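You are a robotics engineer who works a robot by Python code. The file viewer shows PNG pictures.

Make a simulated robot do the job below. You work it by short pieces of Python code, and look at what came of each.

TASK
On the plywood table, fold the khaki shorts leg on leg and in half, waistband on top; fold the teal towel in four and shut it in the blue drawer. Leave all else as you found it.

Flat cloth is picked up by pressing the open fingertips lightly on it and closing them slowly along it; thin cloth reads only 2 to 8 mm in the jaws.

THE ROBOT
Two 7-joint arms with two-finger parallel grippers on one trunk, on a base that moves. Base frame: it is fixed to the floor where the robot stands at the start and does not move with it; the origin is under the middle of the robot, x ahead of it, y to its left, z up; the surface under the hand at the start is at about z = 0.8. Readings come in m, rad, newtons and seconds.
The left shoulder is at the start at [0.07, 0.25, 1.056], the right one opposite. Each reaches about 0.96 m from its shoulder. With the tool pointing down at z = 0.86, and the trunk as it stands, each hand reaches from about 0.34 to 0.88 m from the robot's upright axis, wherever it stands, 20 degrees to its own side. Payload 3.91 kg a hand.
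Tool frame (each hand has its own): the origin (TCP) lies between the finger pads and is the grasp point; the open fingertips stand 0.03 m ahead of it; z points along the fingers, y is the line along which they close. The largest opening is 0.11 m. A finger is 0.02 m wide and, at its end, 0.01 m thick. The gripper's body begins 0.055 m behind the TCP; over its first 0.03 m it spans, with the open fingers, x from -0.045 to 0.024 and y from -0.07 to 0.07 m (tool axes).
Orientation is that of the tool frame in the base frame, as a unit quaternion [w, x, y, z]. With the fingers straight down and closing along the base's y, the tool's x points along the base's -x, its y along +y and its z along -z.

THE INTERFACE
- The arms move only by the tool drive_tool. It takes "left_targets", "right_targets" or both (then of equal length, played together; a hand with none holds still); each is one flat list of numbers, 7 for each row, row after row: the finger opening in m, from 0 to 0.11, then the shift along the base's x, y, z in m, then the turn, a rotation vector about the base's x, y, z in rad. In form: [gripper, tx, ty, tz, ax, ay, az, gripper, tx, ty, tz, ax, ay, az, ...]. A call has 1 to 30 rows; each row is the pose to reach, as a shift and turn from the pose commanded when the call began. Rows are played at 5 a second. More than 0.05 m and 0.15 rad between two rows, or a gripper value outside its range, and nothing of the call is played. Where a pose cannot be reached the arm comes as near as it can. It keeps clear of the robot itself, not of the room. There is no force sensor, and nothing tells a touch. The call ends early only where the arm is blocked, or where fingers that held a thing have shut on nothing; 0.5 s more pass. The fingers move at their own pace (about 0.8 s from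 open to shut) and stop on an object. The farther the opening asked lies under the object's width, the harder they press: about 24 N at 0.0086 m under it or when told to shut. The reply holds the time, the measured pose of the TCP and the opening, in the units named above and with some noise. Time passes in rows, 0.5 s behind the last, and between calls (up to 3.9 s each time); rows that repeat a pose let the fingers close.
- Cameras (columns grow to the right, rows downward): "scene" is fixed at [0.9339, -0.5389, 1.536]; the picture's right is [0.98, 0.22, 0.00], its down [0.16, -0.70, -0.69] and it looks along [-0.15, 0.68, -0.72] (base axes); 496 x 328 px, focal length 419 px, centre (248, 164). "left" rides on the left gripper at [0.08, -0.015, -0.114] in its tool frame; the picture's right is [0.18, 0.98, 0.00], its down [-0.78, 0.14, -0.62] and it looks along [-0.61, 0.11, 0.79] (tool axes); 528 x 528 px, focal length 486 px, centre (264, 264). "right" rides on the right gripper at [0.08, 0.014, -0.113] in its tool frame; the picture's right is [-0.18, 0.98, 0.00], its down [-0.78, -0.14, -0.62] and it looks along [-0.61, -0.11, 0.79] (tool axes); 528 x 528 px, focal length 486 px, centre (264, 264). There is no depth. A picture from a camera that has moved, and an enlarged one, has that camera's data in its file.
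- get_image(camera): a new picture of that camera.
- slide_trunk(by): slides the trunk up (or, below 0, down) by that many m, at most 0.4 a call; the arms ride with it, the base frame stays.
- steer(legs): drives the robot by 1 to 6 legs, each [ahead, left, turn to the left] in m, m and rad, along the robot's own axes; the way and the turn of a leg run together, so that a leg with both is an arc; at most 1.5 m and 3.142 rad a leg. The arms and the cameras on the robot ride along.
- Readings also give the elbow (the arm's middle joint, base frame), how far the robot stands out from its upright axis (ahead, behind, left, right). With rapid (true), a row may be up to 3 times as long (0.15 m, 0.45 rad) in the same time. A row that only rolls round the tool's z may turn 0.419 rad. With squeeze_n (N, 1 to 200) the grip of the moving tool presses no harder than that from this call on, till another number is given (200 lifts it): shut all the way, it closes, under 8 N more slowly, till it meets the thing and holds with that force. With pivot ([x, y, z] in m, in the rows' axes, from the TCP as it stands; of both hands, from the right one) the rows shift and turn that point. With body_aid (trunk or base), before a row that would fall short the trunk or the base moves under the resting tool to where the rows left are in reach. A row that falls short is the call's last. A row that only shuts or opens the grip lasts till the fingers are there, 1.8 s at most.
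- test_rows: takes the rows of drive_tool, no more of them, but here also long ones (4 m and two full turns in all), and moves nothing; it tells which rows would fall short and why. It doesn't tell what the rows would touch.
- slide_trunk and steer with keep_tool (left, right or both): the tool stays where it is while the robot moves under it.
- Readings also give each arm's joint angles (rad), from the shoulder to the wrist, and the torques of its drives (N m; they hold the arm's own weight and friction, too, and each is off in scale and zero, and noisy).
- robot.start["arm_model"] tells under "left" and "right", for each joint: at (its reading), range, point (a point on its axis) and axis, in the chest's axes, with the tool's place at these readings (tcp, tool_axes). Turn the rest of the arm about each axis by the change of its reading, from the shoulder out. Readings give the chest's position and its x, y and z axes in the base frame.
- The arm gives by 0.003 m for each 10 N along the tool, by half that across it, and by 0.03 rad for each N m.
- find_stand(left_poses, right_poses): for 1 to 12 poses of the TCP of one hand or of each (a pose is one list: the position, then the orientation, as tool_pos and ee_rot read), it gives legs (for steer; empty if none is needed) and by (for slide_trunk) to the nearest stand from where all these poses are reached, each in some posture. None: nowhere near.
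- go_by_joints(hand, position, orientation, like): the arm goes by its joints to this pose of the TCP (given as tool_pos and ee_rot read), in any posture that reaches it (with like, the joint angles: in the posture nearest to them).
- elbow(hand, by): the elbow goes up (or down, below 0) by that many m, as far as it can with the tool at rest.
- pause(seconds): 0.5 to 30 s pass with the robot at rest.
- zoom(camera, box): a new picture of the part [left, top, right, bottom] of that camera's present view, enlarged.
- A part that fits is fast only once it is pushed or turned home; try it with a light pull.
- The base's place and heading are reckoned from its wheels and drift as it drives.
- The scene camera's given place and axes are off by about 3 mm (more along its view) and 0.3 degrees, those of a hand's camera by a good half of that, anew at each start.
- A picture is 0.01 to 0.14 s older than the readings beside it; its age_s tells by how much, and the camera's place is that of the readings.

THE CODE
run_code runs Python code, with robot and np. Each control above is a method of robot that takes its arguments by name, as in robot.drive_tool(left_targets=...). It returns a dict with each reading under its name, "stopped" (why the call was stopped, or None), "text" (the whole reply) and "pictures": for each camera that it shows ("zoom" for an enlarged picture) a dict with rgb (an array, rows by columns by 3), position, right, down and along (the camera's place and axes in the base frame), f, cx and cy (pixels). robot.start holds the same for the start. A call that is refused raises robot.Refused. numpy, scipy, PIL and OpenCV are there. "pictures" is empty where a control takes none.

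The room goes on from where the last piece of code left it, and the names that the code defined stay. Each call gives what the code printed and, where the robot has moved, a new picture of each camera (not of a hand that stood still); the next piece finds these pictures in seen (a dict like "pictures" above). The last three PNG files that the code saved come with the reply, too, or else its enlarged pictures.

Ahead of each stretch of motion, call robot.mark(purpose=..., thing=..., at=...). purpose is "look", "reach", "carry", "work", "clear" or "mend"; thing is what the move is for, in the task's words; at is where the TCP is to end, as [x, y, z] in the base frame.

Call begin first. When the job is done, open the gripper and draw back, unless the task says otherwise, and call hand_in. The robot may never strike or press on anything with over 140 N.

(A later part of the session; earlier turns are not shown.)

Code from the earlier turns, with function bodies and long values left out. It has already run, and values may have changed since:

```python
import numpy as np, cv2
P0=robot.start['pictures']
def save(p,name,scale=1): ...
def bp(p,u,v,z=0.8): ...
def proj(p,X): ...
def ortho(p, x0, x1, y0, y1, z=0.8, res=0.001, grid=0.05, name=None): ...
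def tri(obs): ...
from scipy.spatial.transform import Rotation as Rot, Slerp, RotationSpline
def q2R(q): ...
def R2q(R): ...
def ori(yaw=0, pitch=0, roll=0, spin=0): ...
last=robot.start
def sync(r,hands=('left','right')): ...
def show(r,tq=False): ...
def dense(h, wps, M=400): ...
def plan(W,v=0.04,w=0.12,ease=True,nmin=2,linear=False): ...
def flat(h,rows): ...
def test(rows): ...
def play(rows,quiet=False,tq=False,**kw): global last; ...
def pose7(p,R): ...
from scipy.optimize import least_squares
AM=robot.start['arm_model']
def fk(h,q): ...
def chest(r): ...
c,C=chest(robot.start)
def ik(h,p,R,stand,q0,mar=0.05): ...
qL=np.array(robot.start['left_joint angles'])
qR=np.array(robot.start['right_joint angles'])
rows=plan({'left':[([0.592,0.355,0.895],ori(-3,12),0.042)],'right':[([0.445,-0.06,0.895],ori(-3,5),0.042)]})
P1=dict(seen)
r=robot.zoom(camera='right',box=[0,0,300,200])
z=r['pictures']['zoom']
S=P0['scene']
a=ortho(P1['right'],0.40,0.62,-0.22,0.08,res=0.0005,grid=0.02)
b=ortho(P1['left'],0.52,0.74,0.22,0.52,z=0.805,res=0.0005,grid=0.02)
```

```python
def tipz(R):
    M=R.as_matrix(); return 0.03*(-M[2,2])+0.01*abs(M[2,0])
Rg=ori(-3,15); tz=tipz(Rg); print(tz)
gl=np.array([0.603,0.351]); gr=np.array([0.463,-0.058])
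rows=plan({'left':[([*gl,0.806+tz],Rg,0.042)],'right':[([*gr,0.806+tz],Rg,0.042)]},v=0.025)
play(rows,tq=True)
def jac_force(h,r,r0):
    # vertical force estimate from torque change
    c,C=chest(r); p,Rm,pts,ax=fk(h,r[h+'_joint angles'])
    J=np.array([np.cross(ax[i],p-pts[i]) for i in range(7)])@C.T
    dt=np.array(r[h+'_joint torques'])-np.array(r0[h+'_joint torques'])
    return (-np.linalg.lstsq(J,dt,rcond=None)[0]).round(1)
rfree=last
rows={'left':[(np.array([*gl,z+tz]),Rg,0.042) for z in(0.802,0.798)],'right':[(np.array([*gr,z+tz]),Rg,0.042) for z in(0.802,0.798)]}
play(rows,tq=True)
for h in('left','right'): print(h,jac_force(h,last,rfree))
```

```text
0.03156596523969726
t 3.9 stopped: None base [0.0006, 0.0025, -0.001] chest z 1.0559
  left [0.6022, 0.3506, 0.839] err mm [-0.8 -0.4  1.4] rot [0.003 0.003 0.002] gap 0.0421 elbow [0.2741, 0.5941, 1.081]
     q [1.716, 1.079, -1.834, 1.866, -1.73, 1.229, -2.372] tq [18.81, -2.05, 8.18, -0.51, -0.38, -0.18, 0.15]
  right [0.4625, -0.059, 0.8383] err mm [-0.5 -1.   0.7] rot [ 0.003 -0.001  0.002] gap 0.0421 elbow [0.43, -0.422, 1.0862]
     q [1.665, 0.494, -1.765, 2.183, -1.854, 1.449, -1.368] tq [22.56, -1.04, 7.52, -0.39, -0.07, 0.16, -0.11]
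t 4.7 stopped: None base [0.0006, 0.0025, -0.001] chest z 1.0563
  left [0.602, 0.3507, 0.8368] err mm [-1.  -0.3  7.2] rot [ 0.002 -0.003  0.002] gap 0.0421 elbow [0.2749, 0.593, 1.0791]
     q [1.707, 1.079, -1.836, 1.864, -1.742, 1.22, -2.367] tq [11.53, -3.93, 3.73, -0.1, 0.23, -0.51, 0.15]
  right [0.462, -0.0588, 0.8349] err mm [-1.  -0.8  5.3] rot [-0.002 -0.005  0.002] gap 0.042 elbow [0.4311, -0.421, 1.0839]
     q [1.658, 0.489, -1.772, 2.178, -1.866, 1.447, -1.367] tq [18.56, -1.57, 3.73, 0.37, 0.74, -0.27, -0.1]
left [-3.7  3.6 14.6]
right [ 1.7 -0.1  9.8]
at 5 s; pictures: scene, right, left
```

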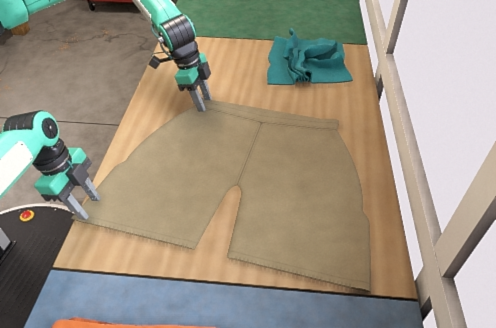

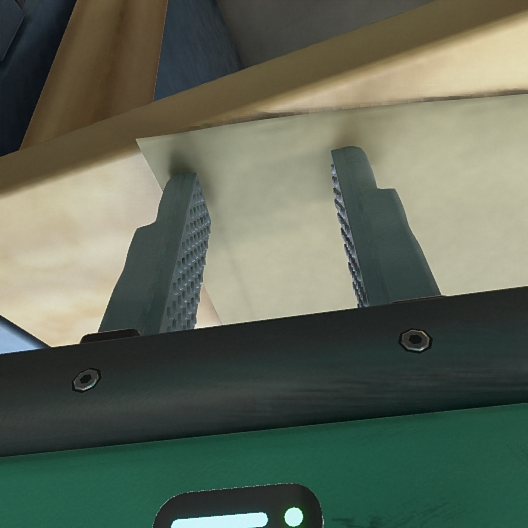

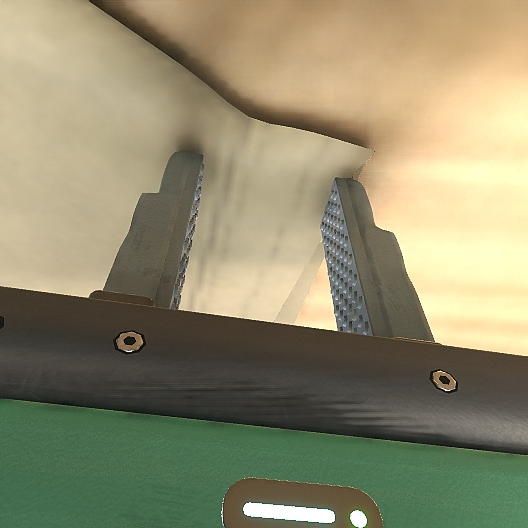

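```python
gs=[0.037,0.031,0.025,0.019,0.013,0.006,0.0,0.0]
rows={'left':[(np.array([gl[0],gl[1]-0.3*(0.042-g),0.801+tz]),Rg,g) for g in gs],
      'right':[(np.array([gr[0],gr[1]+0.3*(0.042-g),0.7995+tz]),Rg,g) for g in gs]}
play(rows,tq=True)
robot.mark(purpose='work',thing='khaki shorts (fold leg on leg)',at=[0.48,-0.047,0.90])
rows=plan({'left':[([0.613,0.338,0.875],Rg,0)],'right':[([0.475,-0.046,0.895],Rg,0)]},v=0.03)
play(rows)
```

```text
t 6.5 stopped: None base [0.0006, 0.0025, -0.001] chest z 1.0554
  left [0.6018, 0.3377, 0.8374] err mm [-1.2 -0.7  4.8] rot [ 0.003 -0.005  0.   ] gap 0.0029 elbow [0.2819, 0.5889, 1.0828]
     q [1.723, 1.056, -1.854, 1.876, -1.742, 1.216, -2.335] tq [15.44, -2.8, 5.63, -0.11, -0.03, -0.36, 0.16]
  right [0.462, -0.0472, 0.8349] err mm [-1.  -1.8  3.8] rot [-0.005 -0.009 -0.001] gap 0.0064 elbow [0.4371, -0.407, 1.088]
     q [1.67, 0.452, -1.778, 2.164, -1.859, 1.445, -1.342] tq [19.77, -1.44, 5.42, 0.46, 0.24, -0.35, 0.03]
t 7.7 stopped: None base [0.0006, 0.0025, -0.001] chest z 1.0553
  left [0.6122, 0.3374, 0.8764] err mm [-0.8 -0.6  1.4] rot [ 0.003 -0.001  0.002] gap 0.0028 elbow [0.284, 0.586, 1.0938]
  right [0.4744, -0.0462, 0.8965] err mm [-0.6 -0.2  1.5] rot [-0.002 -0.005  0.002] gap 0.0064 elbow [0.4299, -0.4131, 1.121]
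at 8 s; pictures: scene, right, left
```

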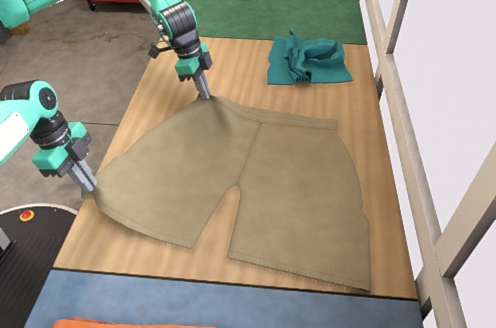

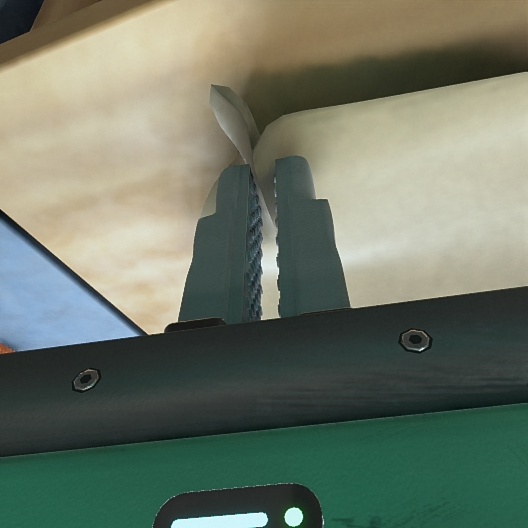

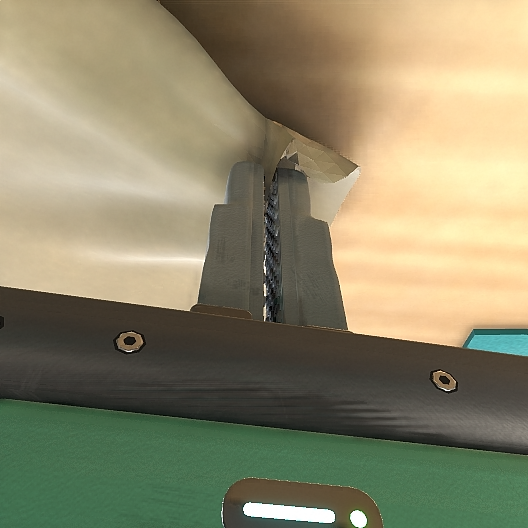

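```python
def arcpt(h,phi,k=0.92):
    c,rad,y0,y1={'left':(0.777,0.172,0.338,0.326),'right':(0.758,0.292,-0.046,-0.068)}[h]
    a=np.radians(phi); R=ori(-3,15)
    tip=np.array([c-rad*np.cos(a), y0+(y1-y0)*(1-np.cos(a))/2, 0.805+k*rad*np.sin(a)])
    return tip-0.027*R.as_matrix()[:,2],R
for stand in [(0.128,0.18,0.2,1.056),(0.13,0.17,0.17,1.056)]:
  for pit in (10,15,20,25):
    a=ik('left',[0.94,0.326,0.85],ori(-3,pit),stand,qL); b=ik('right',[1.04,-0.068,0.85],ori(-3,pit),stand,qR)
    print(stand,pit,'L',round(a[1],3),round(a[2],3),a[0].round(2),'R',round(b[1],3),round(b[2],3),b[0].round(2))
rows=plan({h:[(*arcpt(h,p),0) for p in (30,50,70,90)] for h in('left','right')},v=0.035)
r=test(rows)
if 'every row' in r['text']:
    robot.mark(purpose='work',thing='khaki shorts (fold leg on leg)',at=[1.04,-0.068,0.85])
    play(rows)
```

```text
(0.128, 0.18, 0.2, 1.056) 10 L 0.001 0.004 [ 1.55 -0.26 -1.7   0.18 -1.49  1.36 -2.95] R 0.0 0.0 [ 1.56  0.39 -1.69  0.36 -1.5   1.35 -2.92]
(0.128, 0.18, 0.2, 1.056) 15 L 0.0 0.0 [ 1.59 -0.11 -1.77  0.5  -1.47  1.24 -2.77] R 0.0 0.0 [ 1.57  0.5  -1.7   0.58 -1.55  1.26 -2.79]
(0.128, 0.18, 0.2, 1.056) 20 L 0.0 0.0 [ 1.6  -0.03 -1.78  0.67 -1.54  1.15 -2.66] R 0.0 0.0 [ 1.58  0.57 -1.72  0.73 -1.61  1.17 -2.69]
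(0.128, 0.18, 0.2, 1.056) 25 L 0.0 0.0 [ 1.6   0.02 -1.79  0.8  -1.63  1.06 -2.56] R 0.0 0.0 [ 1.58  0.62 -1.73  0.85 -1.68  1.08 -2.6 ]
(0.13, 0.17, 0.17, 1.056) 10 L 0.0 0.0 [ 1.58 -0.1  -1.77  0.43 -1.44  1.34 -2.84] R 0.001 0.003 [ 1.55  0.29 -1.64  0.26 -1.54  1.36 -2.95]
(0.13, 0.17, 0.17, 1.056) 15 L 0.0 0.0 [ 1.6  -0.01 -1.77  0.63 -1.5   1.24 -2.72] R 0.0 0.0 [ 1.57  0.42 -1.7   0.53 -1.54  1.26 -2.8 ]
(0.13, 0.17, 0.17, 1.056) 20 L 0.0 0.0 [ 1.6   0.06 -1.78  0.77 -1.57  1.15 -2.62] R 0.0 0.0 [ 1.58  0.5  -1.72  0.69 -1.61  1.17 -2.69]
(0.13, 0.17, 0.17, 1.056) 25 L 0.0 0.0 [ 1.61  0.1  -1.79  0.88 -1.65  1.07 -2.53] R 0.0 0.0 [ 1.58  0.55 -1.73  0.81 -1.68  1.09 -2.6 ]
13 rows: every row is in reach
t 10.9 stopped: None base [0.0006, 0.0025, -0.001] chest z 1.0556
  left [0.7696, 0.3318, 0.9906] err mm [-0.4 -0.6  1.3] rot [ 0.003 -0.001  0.002] gap 0.0028 elbow [0.381, 0.489, 1.138]
  right [0.7503, -0.0569, 1.0999] err mm [-0.7 -0.3  0.2] rot [-0.005 -0.001  0.001] gap 0.0062 elbow [0.443, -0.309, 1.1912]
at 11 s; pictures: scene, right, left
```

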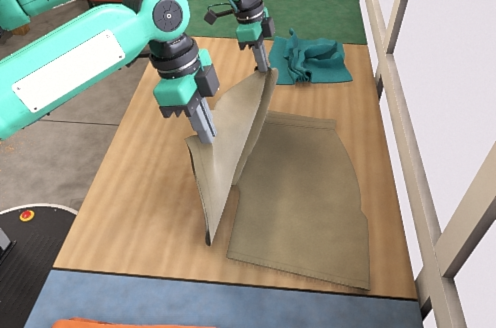

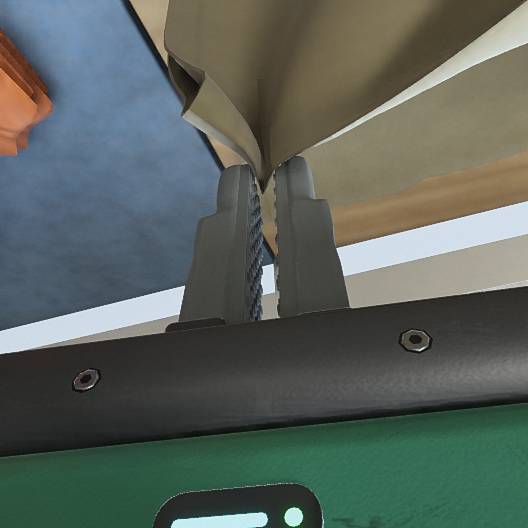

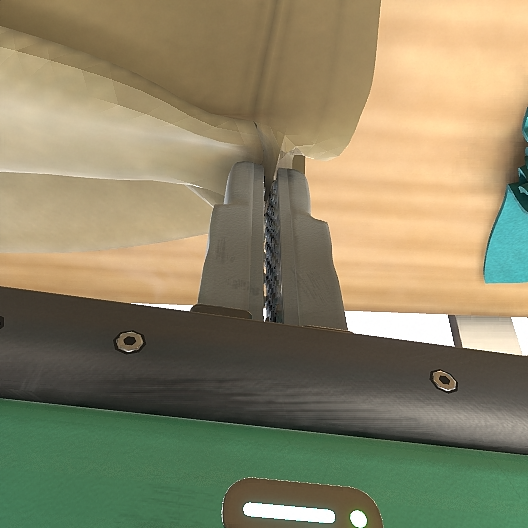

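```python
def leg_to(x,y,hd):
    bx,by,bh=last['robot x, y, heading']; d=Rot.from_euler('z',-bh).apply([x-bx,y-by,0])[:2]; th=hd-bh
    V=np.eye(2) if abs(th)<1e-4 else np.array([[np.sin(th)/th,-(1-np.cos(th))/th],[(1-np.cos(th))/th,np.sin(th)/th]])
    a=np.linalg.solve(V,d); return [float(a[0]),float(a[1]),float(th)]
lg=leg_to(0.13,0.17,0.17); print(lg)
last=robot.steer(legs=[lg],keep_tool='both'); print(last['text']); show(last)
```

```text
[0.14324968115174916, 0.15617127306467446, 0.171]
clock: 16.6
left_tool_pos: [0.7699, 0.3351, 0.9912]
left_ee_rot: [0.132, 0.024, 0.991, -0.001]
left_finger_gap: 0.0028
left_joint angles: [1.88, 0.403, -1.695, 1.548, -1.504, 1.417, -2.222]
left_joint torques: [26.19, -0.72, 7.95, -3.29, -0.53, -0.14, 0.14]
left_elbow: [0.4851, 0.6269, 1.169]
right_tool_pos: [0.7534, -0.0544, 1.0999]
right_ee_rot: [0.132, 0.023, 0.991, -0.003]
right_finger_gap: 0.0062
right_joint angles: [2.016, 0.986, -1.536, 1.805, -1.47, 1.772, -2.105]
right_joint torques: [20.09, -6.51, 7.7, -3.36, -0.25, -0.1, -0.05]
right_elbow: [0.511, -0.3451, 1.1598]
trunk travel left (down, up): [-0.492, 0.448]
robot x, y, heading: [0.129, 0.1717, 0.177]
stands out: [0.69, 0.29, 0.46, 0.65]
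chest position: [0.1355, 0.1686, 1.0567]
chest axes: [[0.9845, 0.1754, -0.0041], [-0.1754, 0.9845, 0.0011], [0.0042, -0.0004, 1.0]]
t 16.6 stopped: None base [0.129, 0.1717, 0.177] chest z 1.0567
  left [0.7699, 0.3351, 0.9912] err mm [-0.1  2.7  1.9] rot [ 0.004 -0.003  0.005] gap 0.0028 elbow [0.4851, 0.6269, 1.169]
  right [0.7534, -0.0544, 1.0999] err mm [2.4 2.2 0.2] rot [-0.    -0.003  0.006] gap 0.0062 elbow [0.511, -0.3451, 1.1598]
at 17 s; pictures: scene, right, left
```

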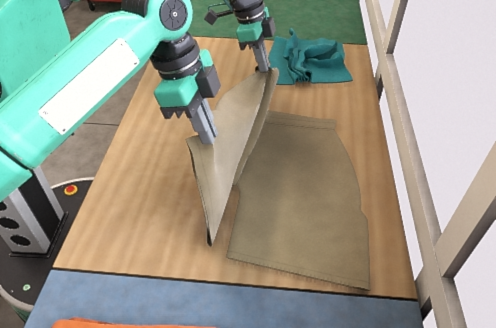

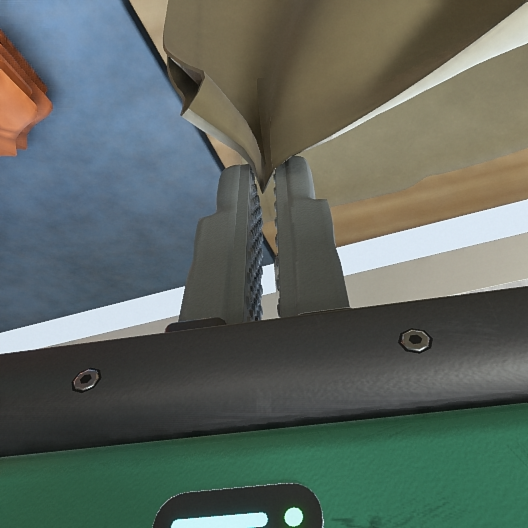

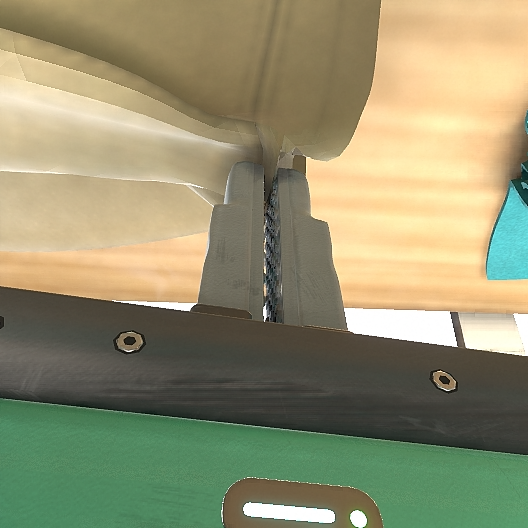

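```python
sync(last)
W={'left':[(*arcpt('left',p),0) for p in (110,130,148)]+[([0.925,0.328,0.885],Rg,0)],
   'right':[(*arcpt('right',p),0) for p in (110,130,148)]+[([1.025,-0.067,0.905],Rg,0)]}
rows=plan(W,v=0.035); r=test(rows)
if 'every row' in r['text']:
    play(rows)
    r=robot.zoom(camera='scene',box=[180,70,420,310]); save(r['pictures']['zoom'],'z1.png',2.5)
```

```text
12 rows: every row is in reach
t 20.9 stopped: None base [0.129, 0.1716, 0.177] chest z 1.0569
  left [0.9243, 0.3293, 0.8839] err mm [-0.7  1.3 -1.1] rot [ 0.004 -0.003  0.005] gap 0.0028 elbow [0.5461, 0.5129, 1.0879]
  right [1.0251, -0.0666, 0.9047] err mm [ 0.1  0.4 -0.3] rot [ 0.004 -0.001  0.005] gap 0.0062 elbow [0.6221, -0.193, 1.0801]
at 21 s; pictures: scene, right, left, z1.png
```

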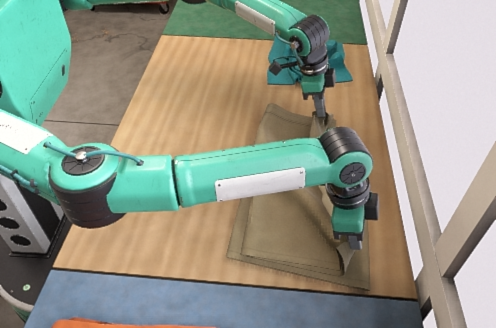

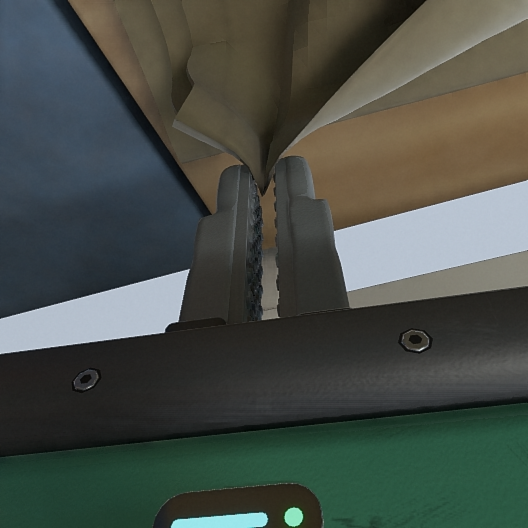

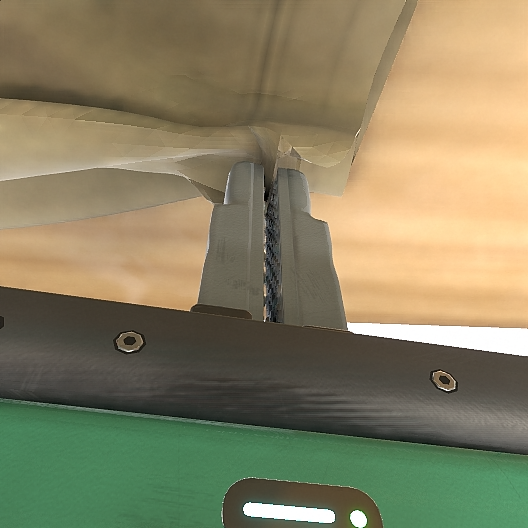

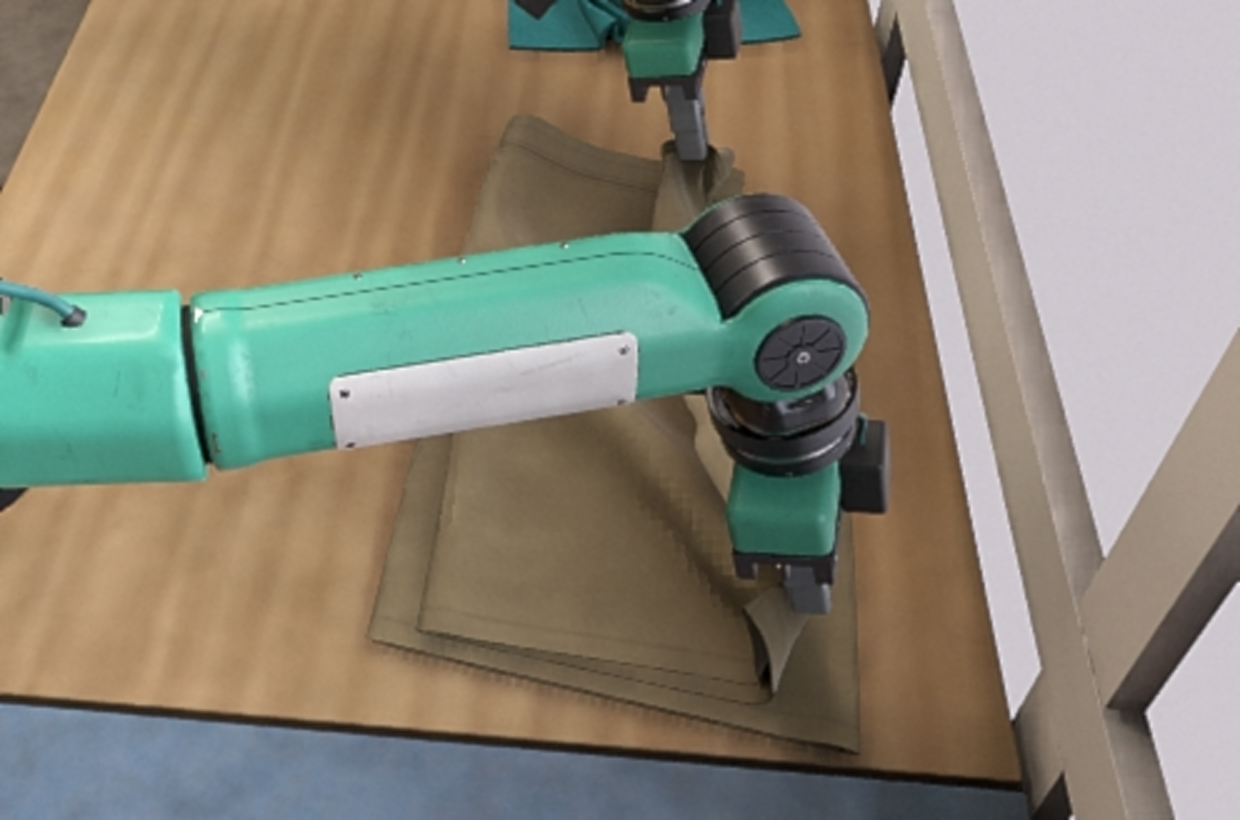

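```python
zz=r['pictures']['zoom']
ortho(zz,0.7,1.15,-0.2,0.45,z=0.805,res=0.0005,grid=0.05,name='o1.png')
r=robot.zoom(camera='scene',box=[295,100,355,140]); save(r['pictures']['zoom'],'z1.png',2)
r=robot.zoom(camera='scene',box=[300,225,390,295]); save(r['pictures']['zoom'],'z2.png',2)
```

```text
at 21 s; pictures: o1.png, z1.png, z2.png
```

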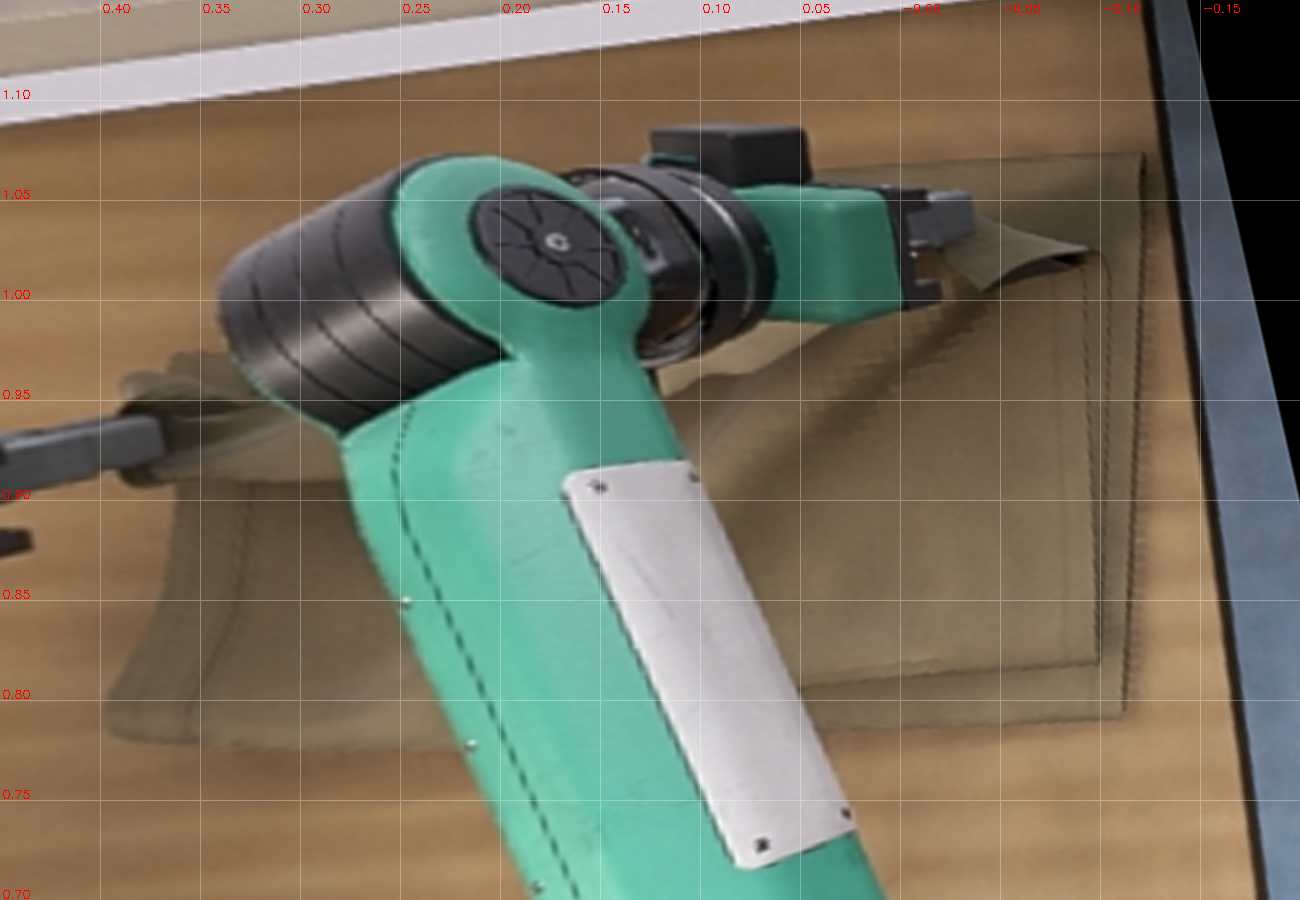

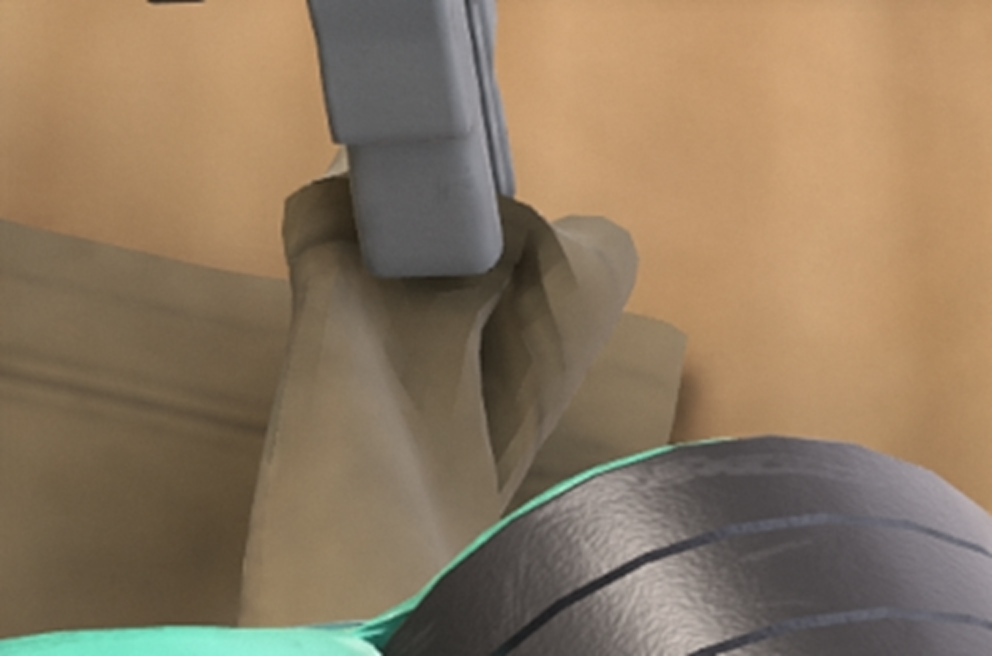

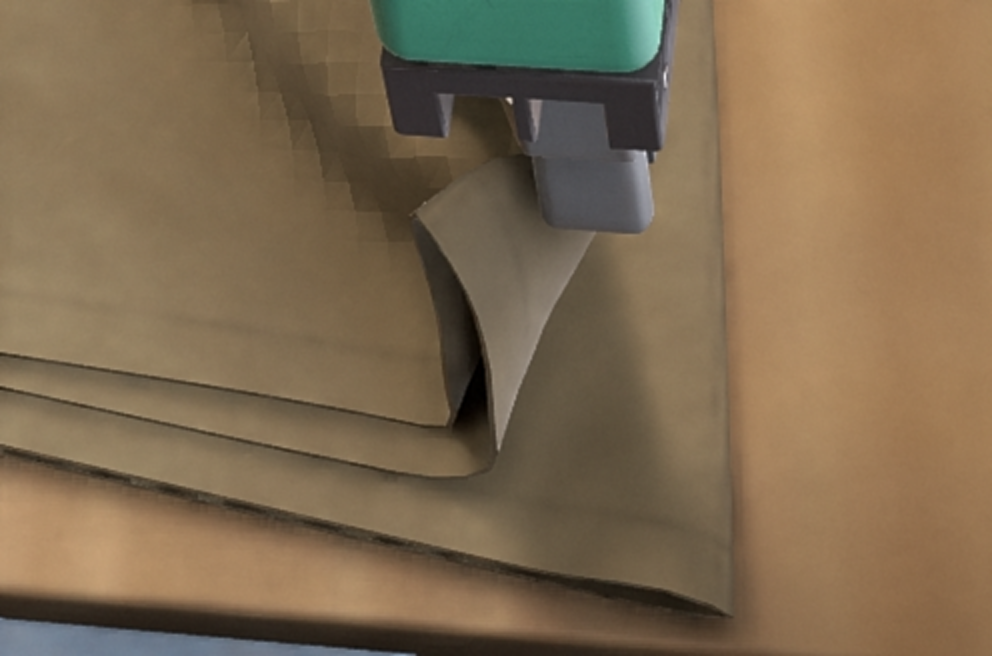

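```python
R12=ori(-3,13)
W={'left':[([0.938,0.329,0.865],R12,0),([0.942,0.330,0.852],R12,0)],
   'right':[([1.037,-0.074,0.872],R12,0),([1.042,-0.078,0.852],R12,0)]}
rows=plan(W,v=0.025); r=test(rows)
if 'every row' in r['text']:
    play(rows)
    r=robot.zoom(camera='scene',box=[180,70,420,310]); save(r['pictures']['zoom'],'z1.png',2.5)
```

```text
4 rows: every row is in reach
t 22.5 stopped: None base [0.1289, 0.1716, 0.177] chest z 1.0569
  left [0.9422, 0.3318, 0.8515] err mm [ 0.2  1.8 -0.5] rot [ 0.002  0.    -0.004] gap 0.0028 elbow [0.5529, 0.4779, 1.064]
  right [1.0426, -0.0767, 0.852] err mm [0.6 1.3 0. ] rot [ 0.    -0.002 -0.002] gap 0.0062 elbow [0.633, -0.159, 1.0531]
at 23 s; pictures: scene, right, left, z1.png
```

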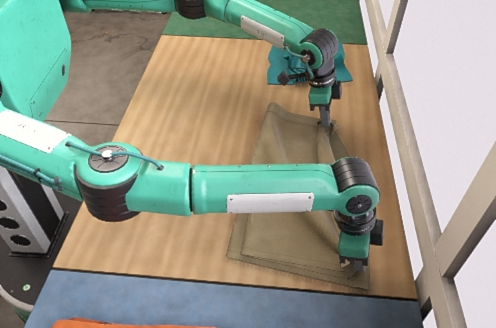

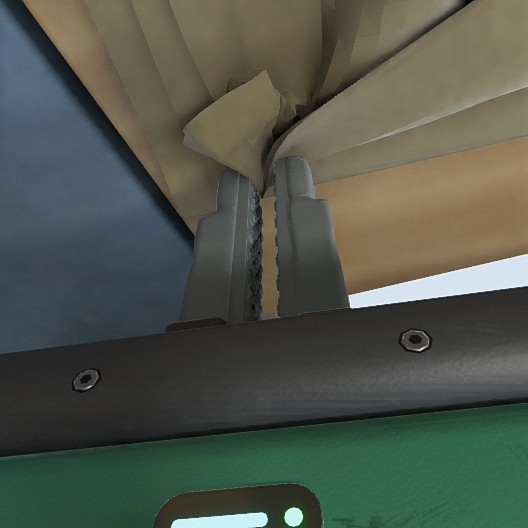

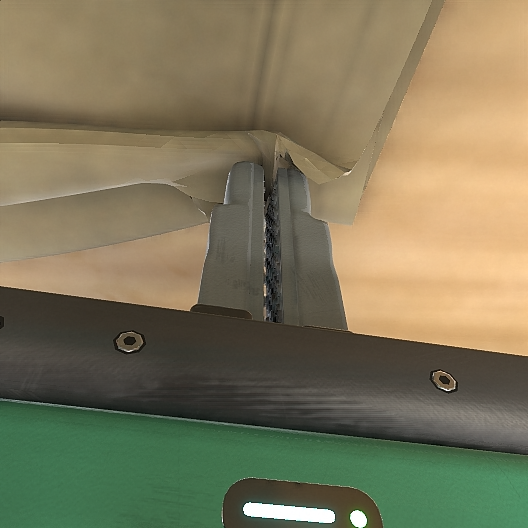

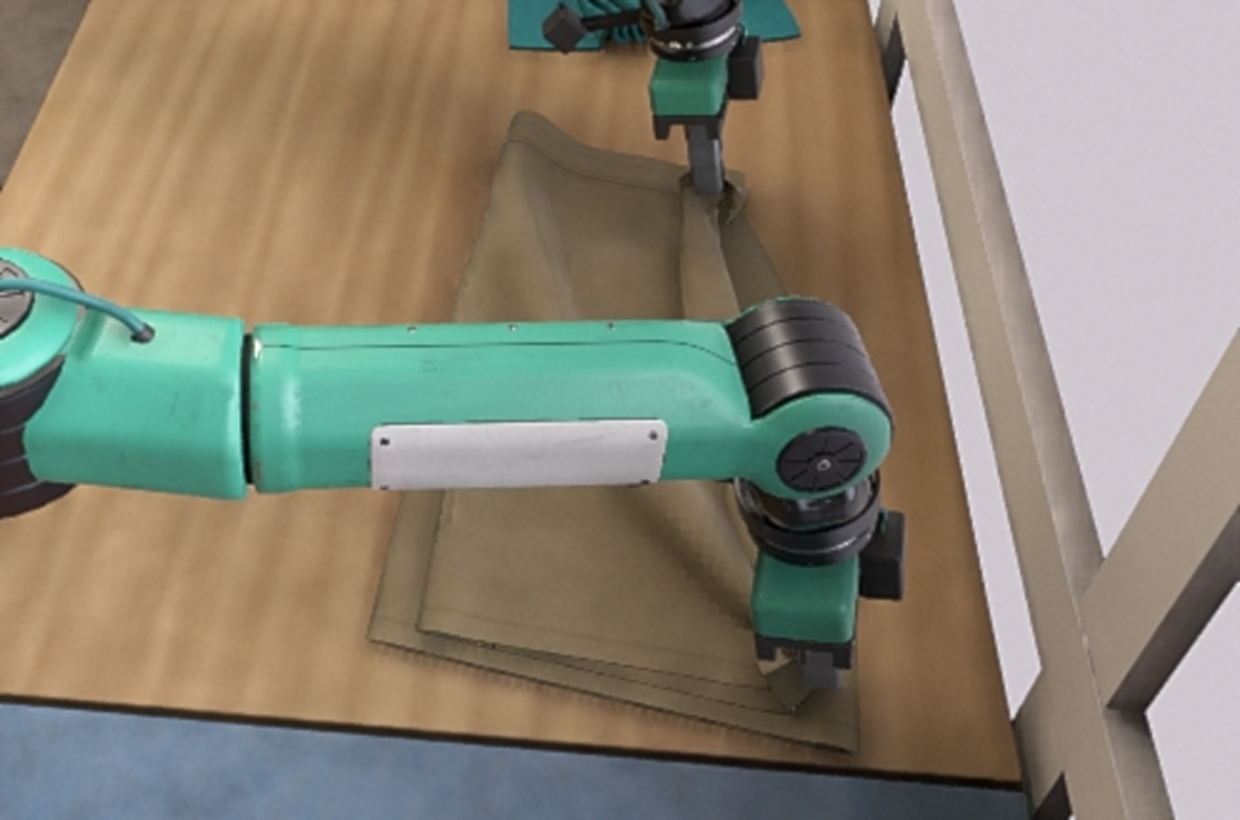

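```python
robot.mark(purpose='clear',thing='khaki shorts',at=[1.02,-0.06,0.95])
R18=ori(-3,17)
rows={'left':[(np.array([0.946,0.330,0.852]),ori(-3,14),0.02),(np.array([0.952,0.330,0.853]),ori(-3,15),0.04),(np.array([0.956,0.330,0.858]),R18,0.055),(np.array([0.956,0.33,0.88]),R18,0.06),(np.array([0.95,0.33,0.915]),ori(-3,14),0.06),(np.array([0.94,0.33,0.945]),ori(-3,9),0.06),(np.array([0.935,0.33,0.955]),ori(-3,7),0.06)],
      'right':[(np.array([1.046,-0.078,0.852]),ori(-3,14),0.02),(np.array([1.051,-0.078,0.853]),ori(-3,15),0.04),(np.array([1.055,-0.078,0.858]),R18,0.055),(np.array([1.055,-0.075,0.88]),R18,0.06),(np.array([1.045,-0.07,0.915]),ori(-3,14),0.06),(np.array([1.03,-0.06,0.945]),ori(-3,9),0.06),(np.array([1.02,-0.055,0.955]),ori(-3,7),0.06)]}
r=test(rows)
if 'every row' in r['text']:
    play(rows)
    r=robot.zoom(camera='scene',box=[180,70,420,310]); save(r['pictures']['zoom'],'z1.png',2.5)
```

```text
7 rows: every row is in reach
t 25.2 stopped: None base [0.1289, 0.1716, 0.177] chest z 1.0569
  left [0.9351, 0.3322, 0.9541] err mm [ 0.1  2.2 -0.9] rot [-0.001  0.002  0.004] gap 0.0603 elbow [0.553, 0.4391, 1.1118]
  right [1.0186, -0.0529, 0.9552] err mm [-1.4  2.1  0.2] rot [-0.001 -0.002  0.002] gap 0.0598 elbow [0.6329, -0.1451, 1.1051]
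at 25 s; pictures: scene, right, left, z1.png
```

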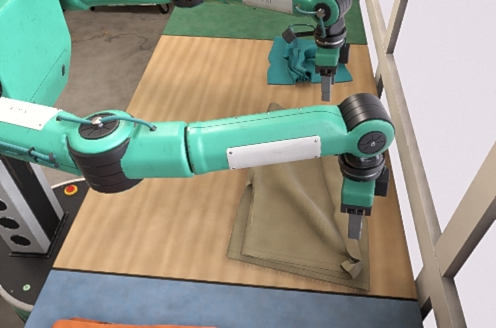

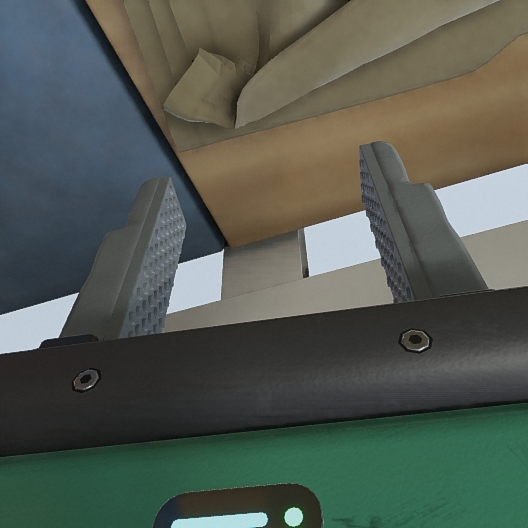

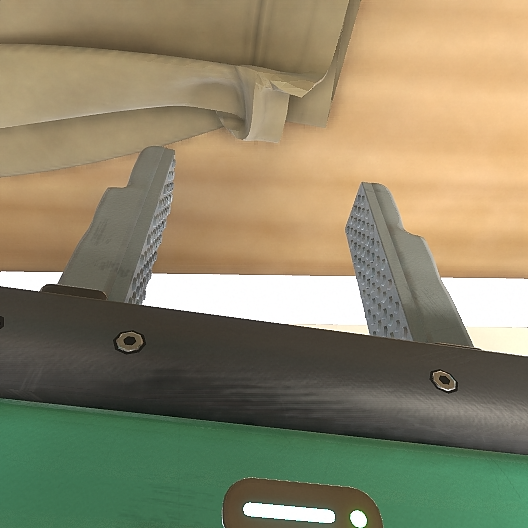

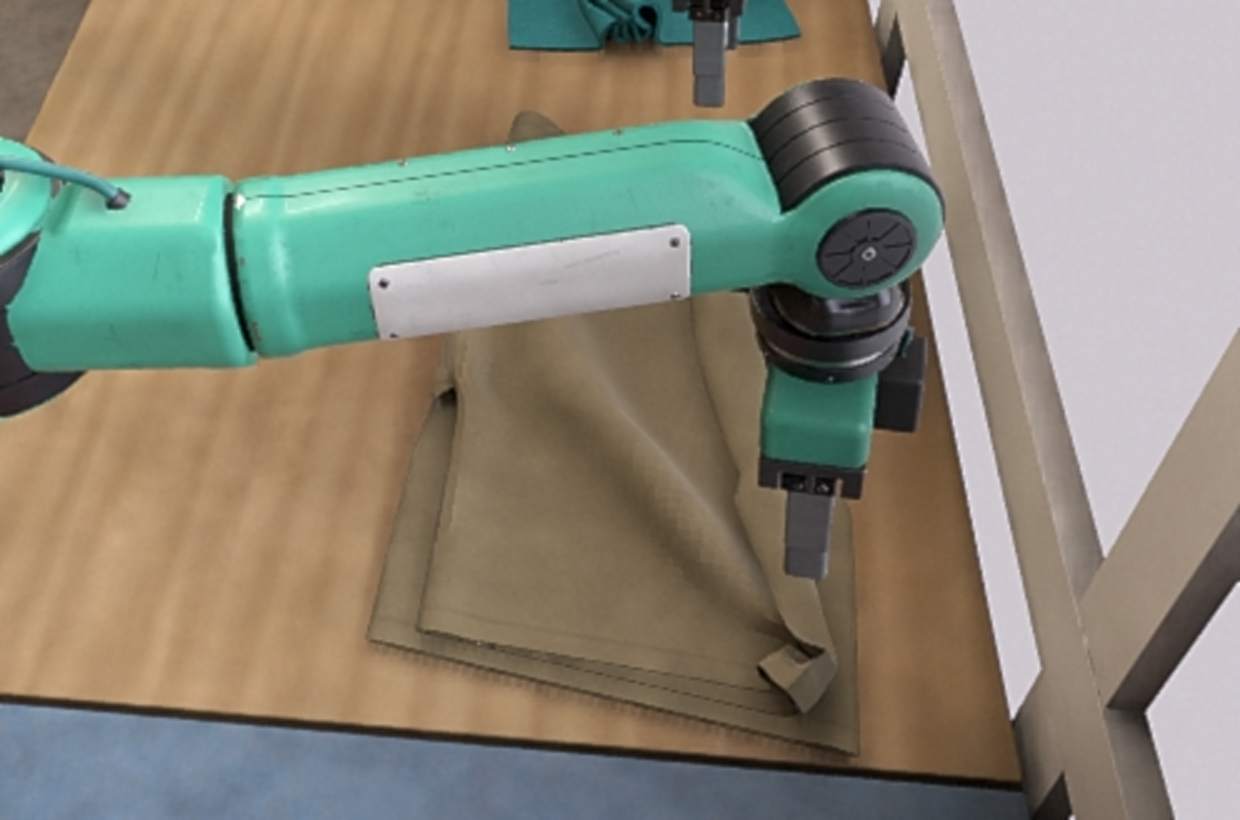

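```python
P2=dict(seen); P2['z']=r['pictures']['zoom']
def enh(im,g=0.8):
    im=np.asarray(im).astype(np.float32); lo,hi=np.percentile(im,1),np.percentile(im,97)
    return np.clip(((im-lo)/(hi-lo)).clip(0,1)**g*255,0,255).astype(np.uint8)
a=robot.zoom(camera='right',box=[110,0,330,170])['pictures']['zoom']; b=robot.zoom(camera='left',box=[160,0,380,170])['pictures']['zoom']
save(np.hstack([enh(a['rgb']),enh(b['rgb'])]),'z1.png',1.4)
o1=ortho(P2['z'],0.72,1.12,-0.2,0.45,z=0.812,res=0.0005,grid=0.05)
o2=ortho(P2['left'],0.88,1.12,-0.2,0.45,z=0.812,res=0.0005,grid=0.05); o3=ortho(P2['right'],0.88,1.12,-0.2,0.45,z=0.812,res=0.0005,grid=0.05)
save(o1,'o1.png'); save(np.vstack([o2,o3]),'o2.png')
```

```text
at 25 s; pictures: z1.png, o1.png, o2.png
```

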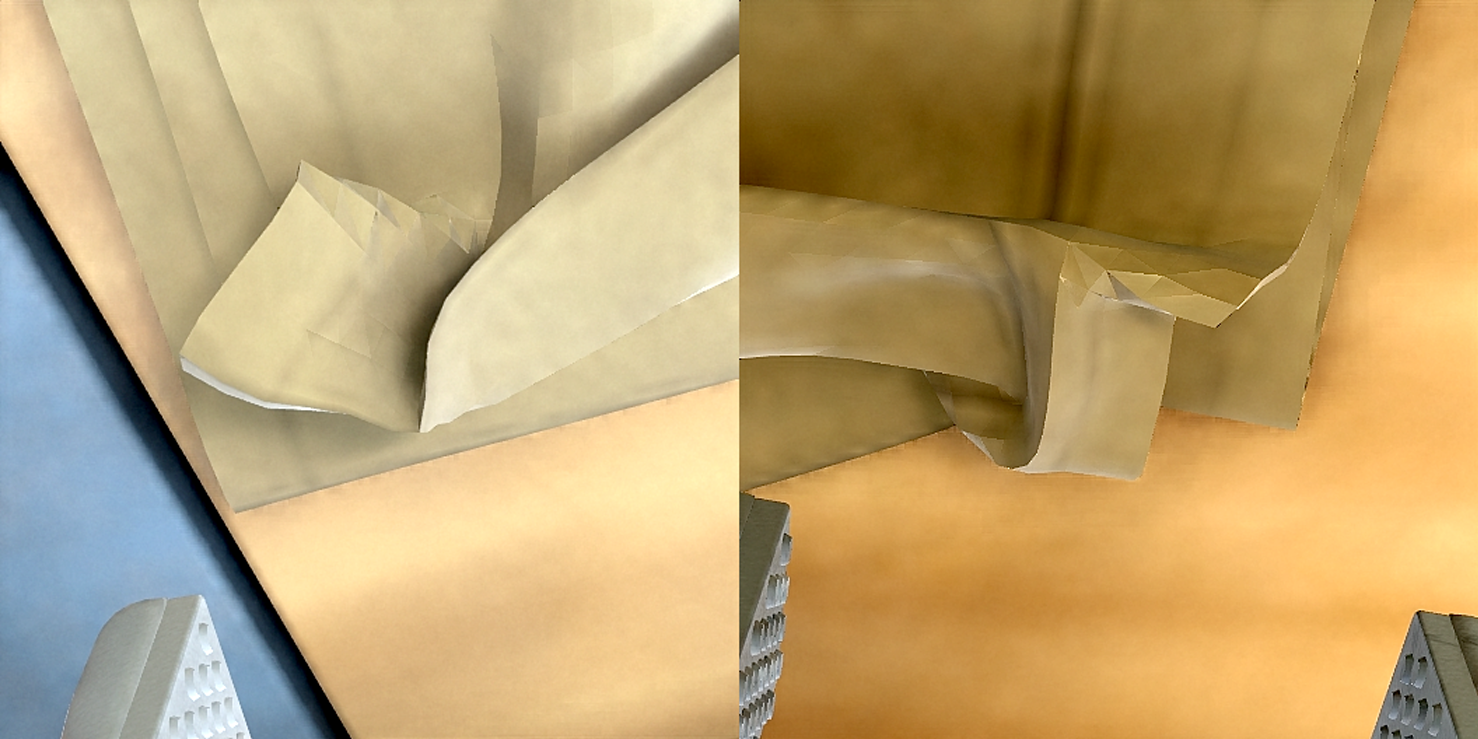

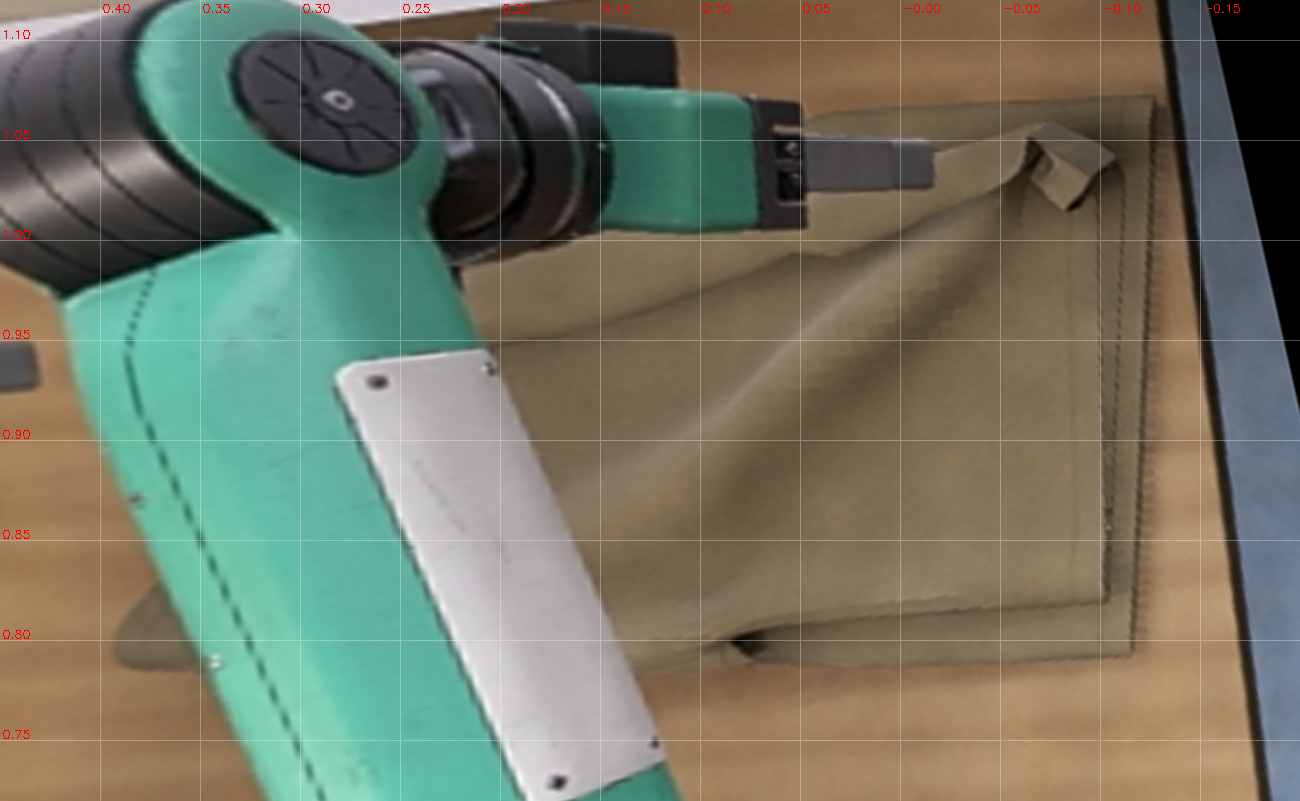

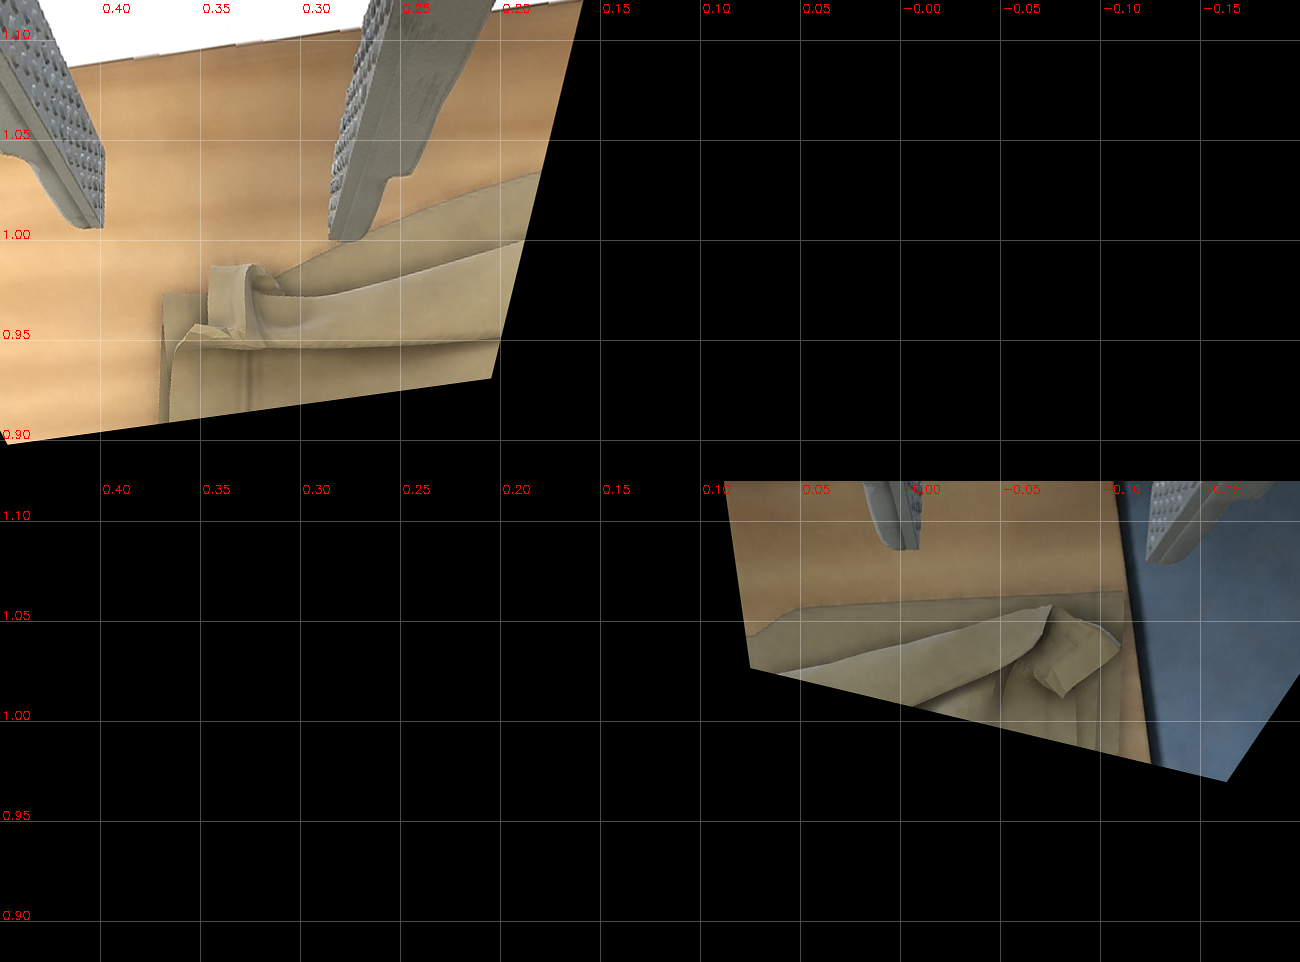

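```python
z=robot.zoom(camera='scene',box=[0,0,200,328])['pictures']['zoom']
z1=robot.zoom(camera='scene',box=[0,140,140,328])['pictures']['zoom']
Sx=robot.get_image(camera='scene')['pictures']['scene']
im=cv2.resize(Sx['rgb'],None,fx=3,fy=3,interpolation=cv2.INTER_CUBIC)
bx,by,bh=last['robot x, y, heading']
def dr(pts,col):
    uv=(proj(Sx,np.array(pts))*3+1).astype(np.int32); cv2.polylines(im,[uv],False,col,1)
th=np.linspace(0,2*np.pi,60)
for zc in (0.25,0.35): dr([[bx+0.29*np.cos(t),by+0.29*np.sin(t),zc] for t in th],(255,0,0))
Cz=Rot.from_euler('z',bh)
for a,col in((0.0,(255,255,0)),(0.1,(255,0,255)),(0.15,(0,0,255))):
    for s in(-0.1,0.1): dr([Cz.apply([a,s,zc])+[bx,by,0] for zc in (0.3,0.8,1.3)],col)
    dr([Cz.apply([a,s,0.8])+[bx,by,0] for s in (-0.1,0.1)],col)
save(im[:,:700],'z1.png',1.3); save(z1,'z2.png',2)
```

```text
at 25 s; pictures: z1.png, z2.png
```

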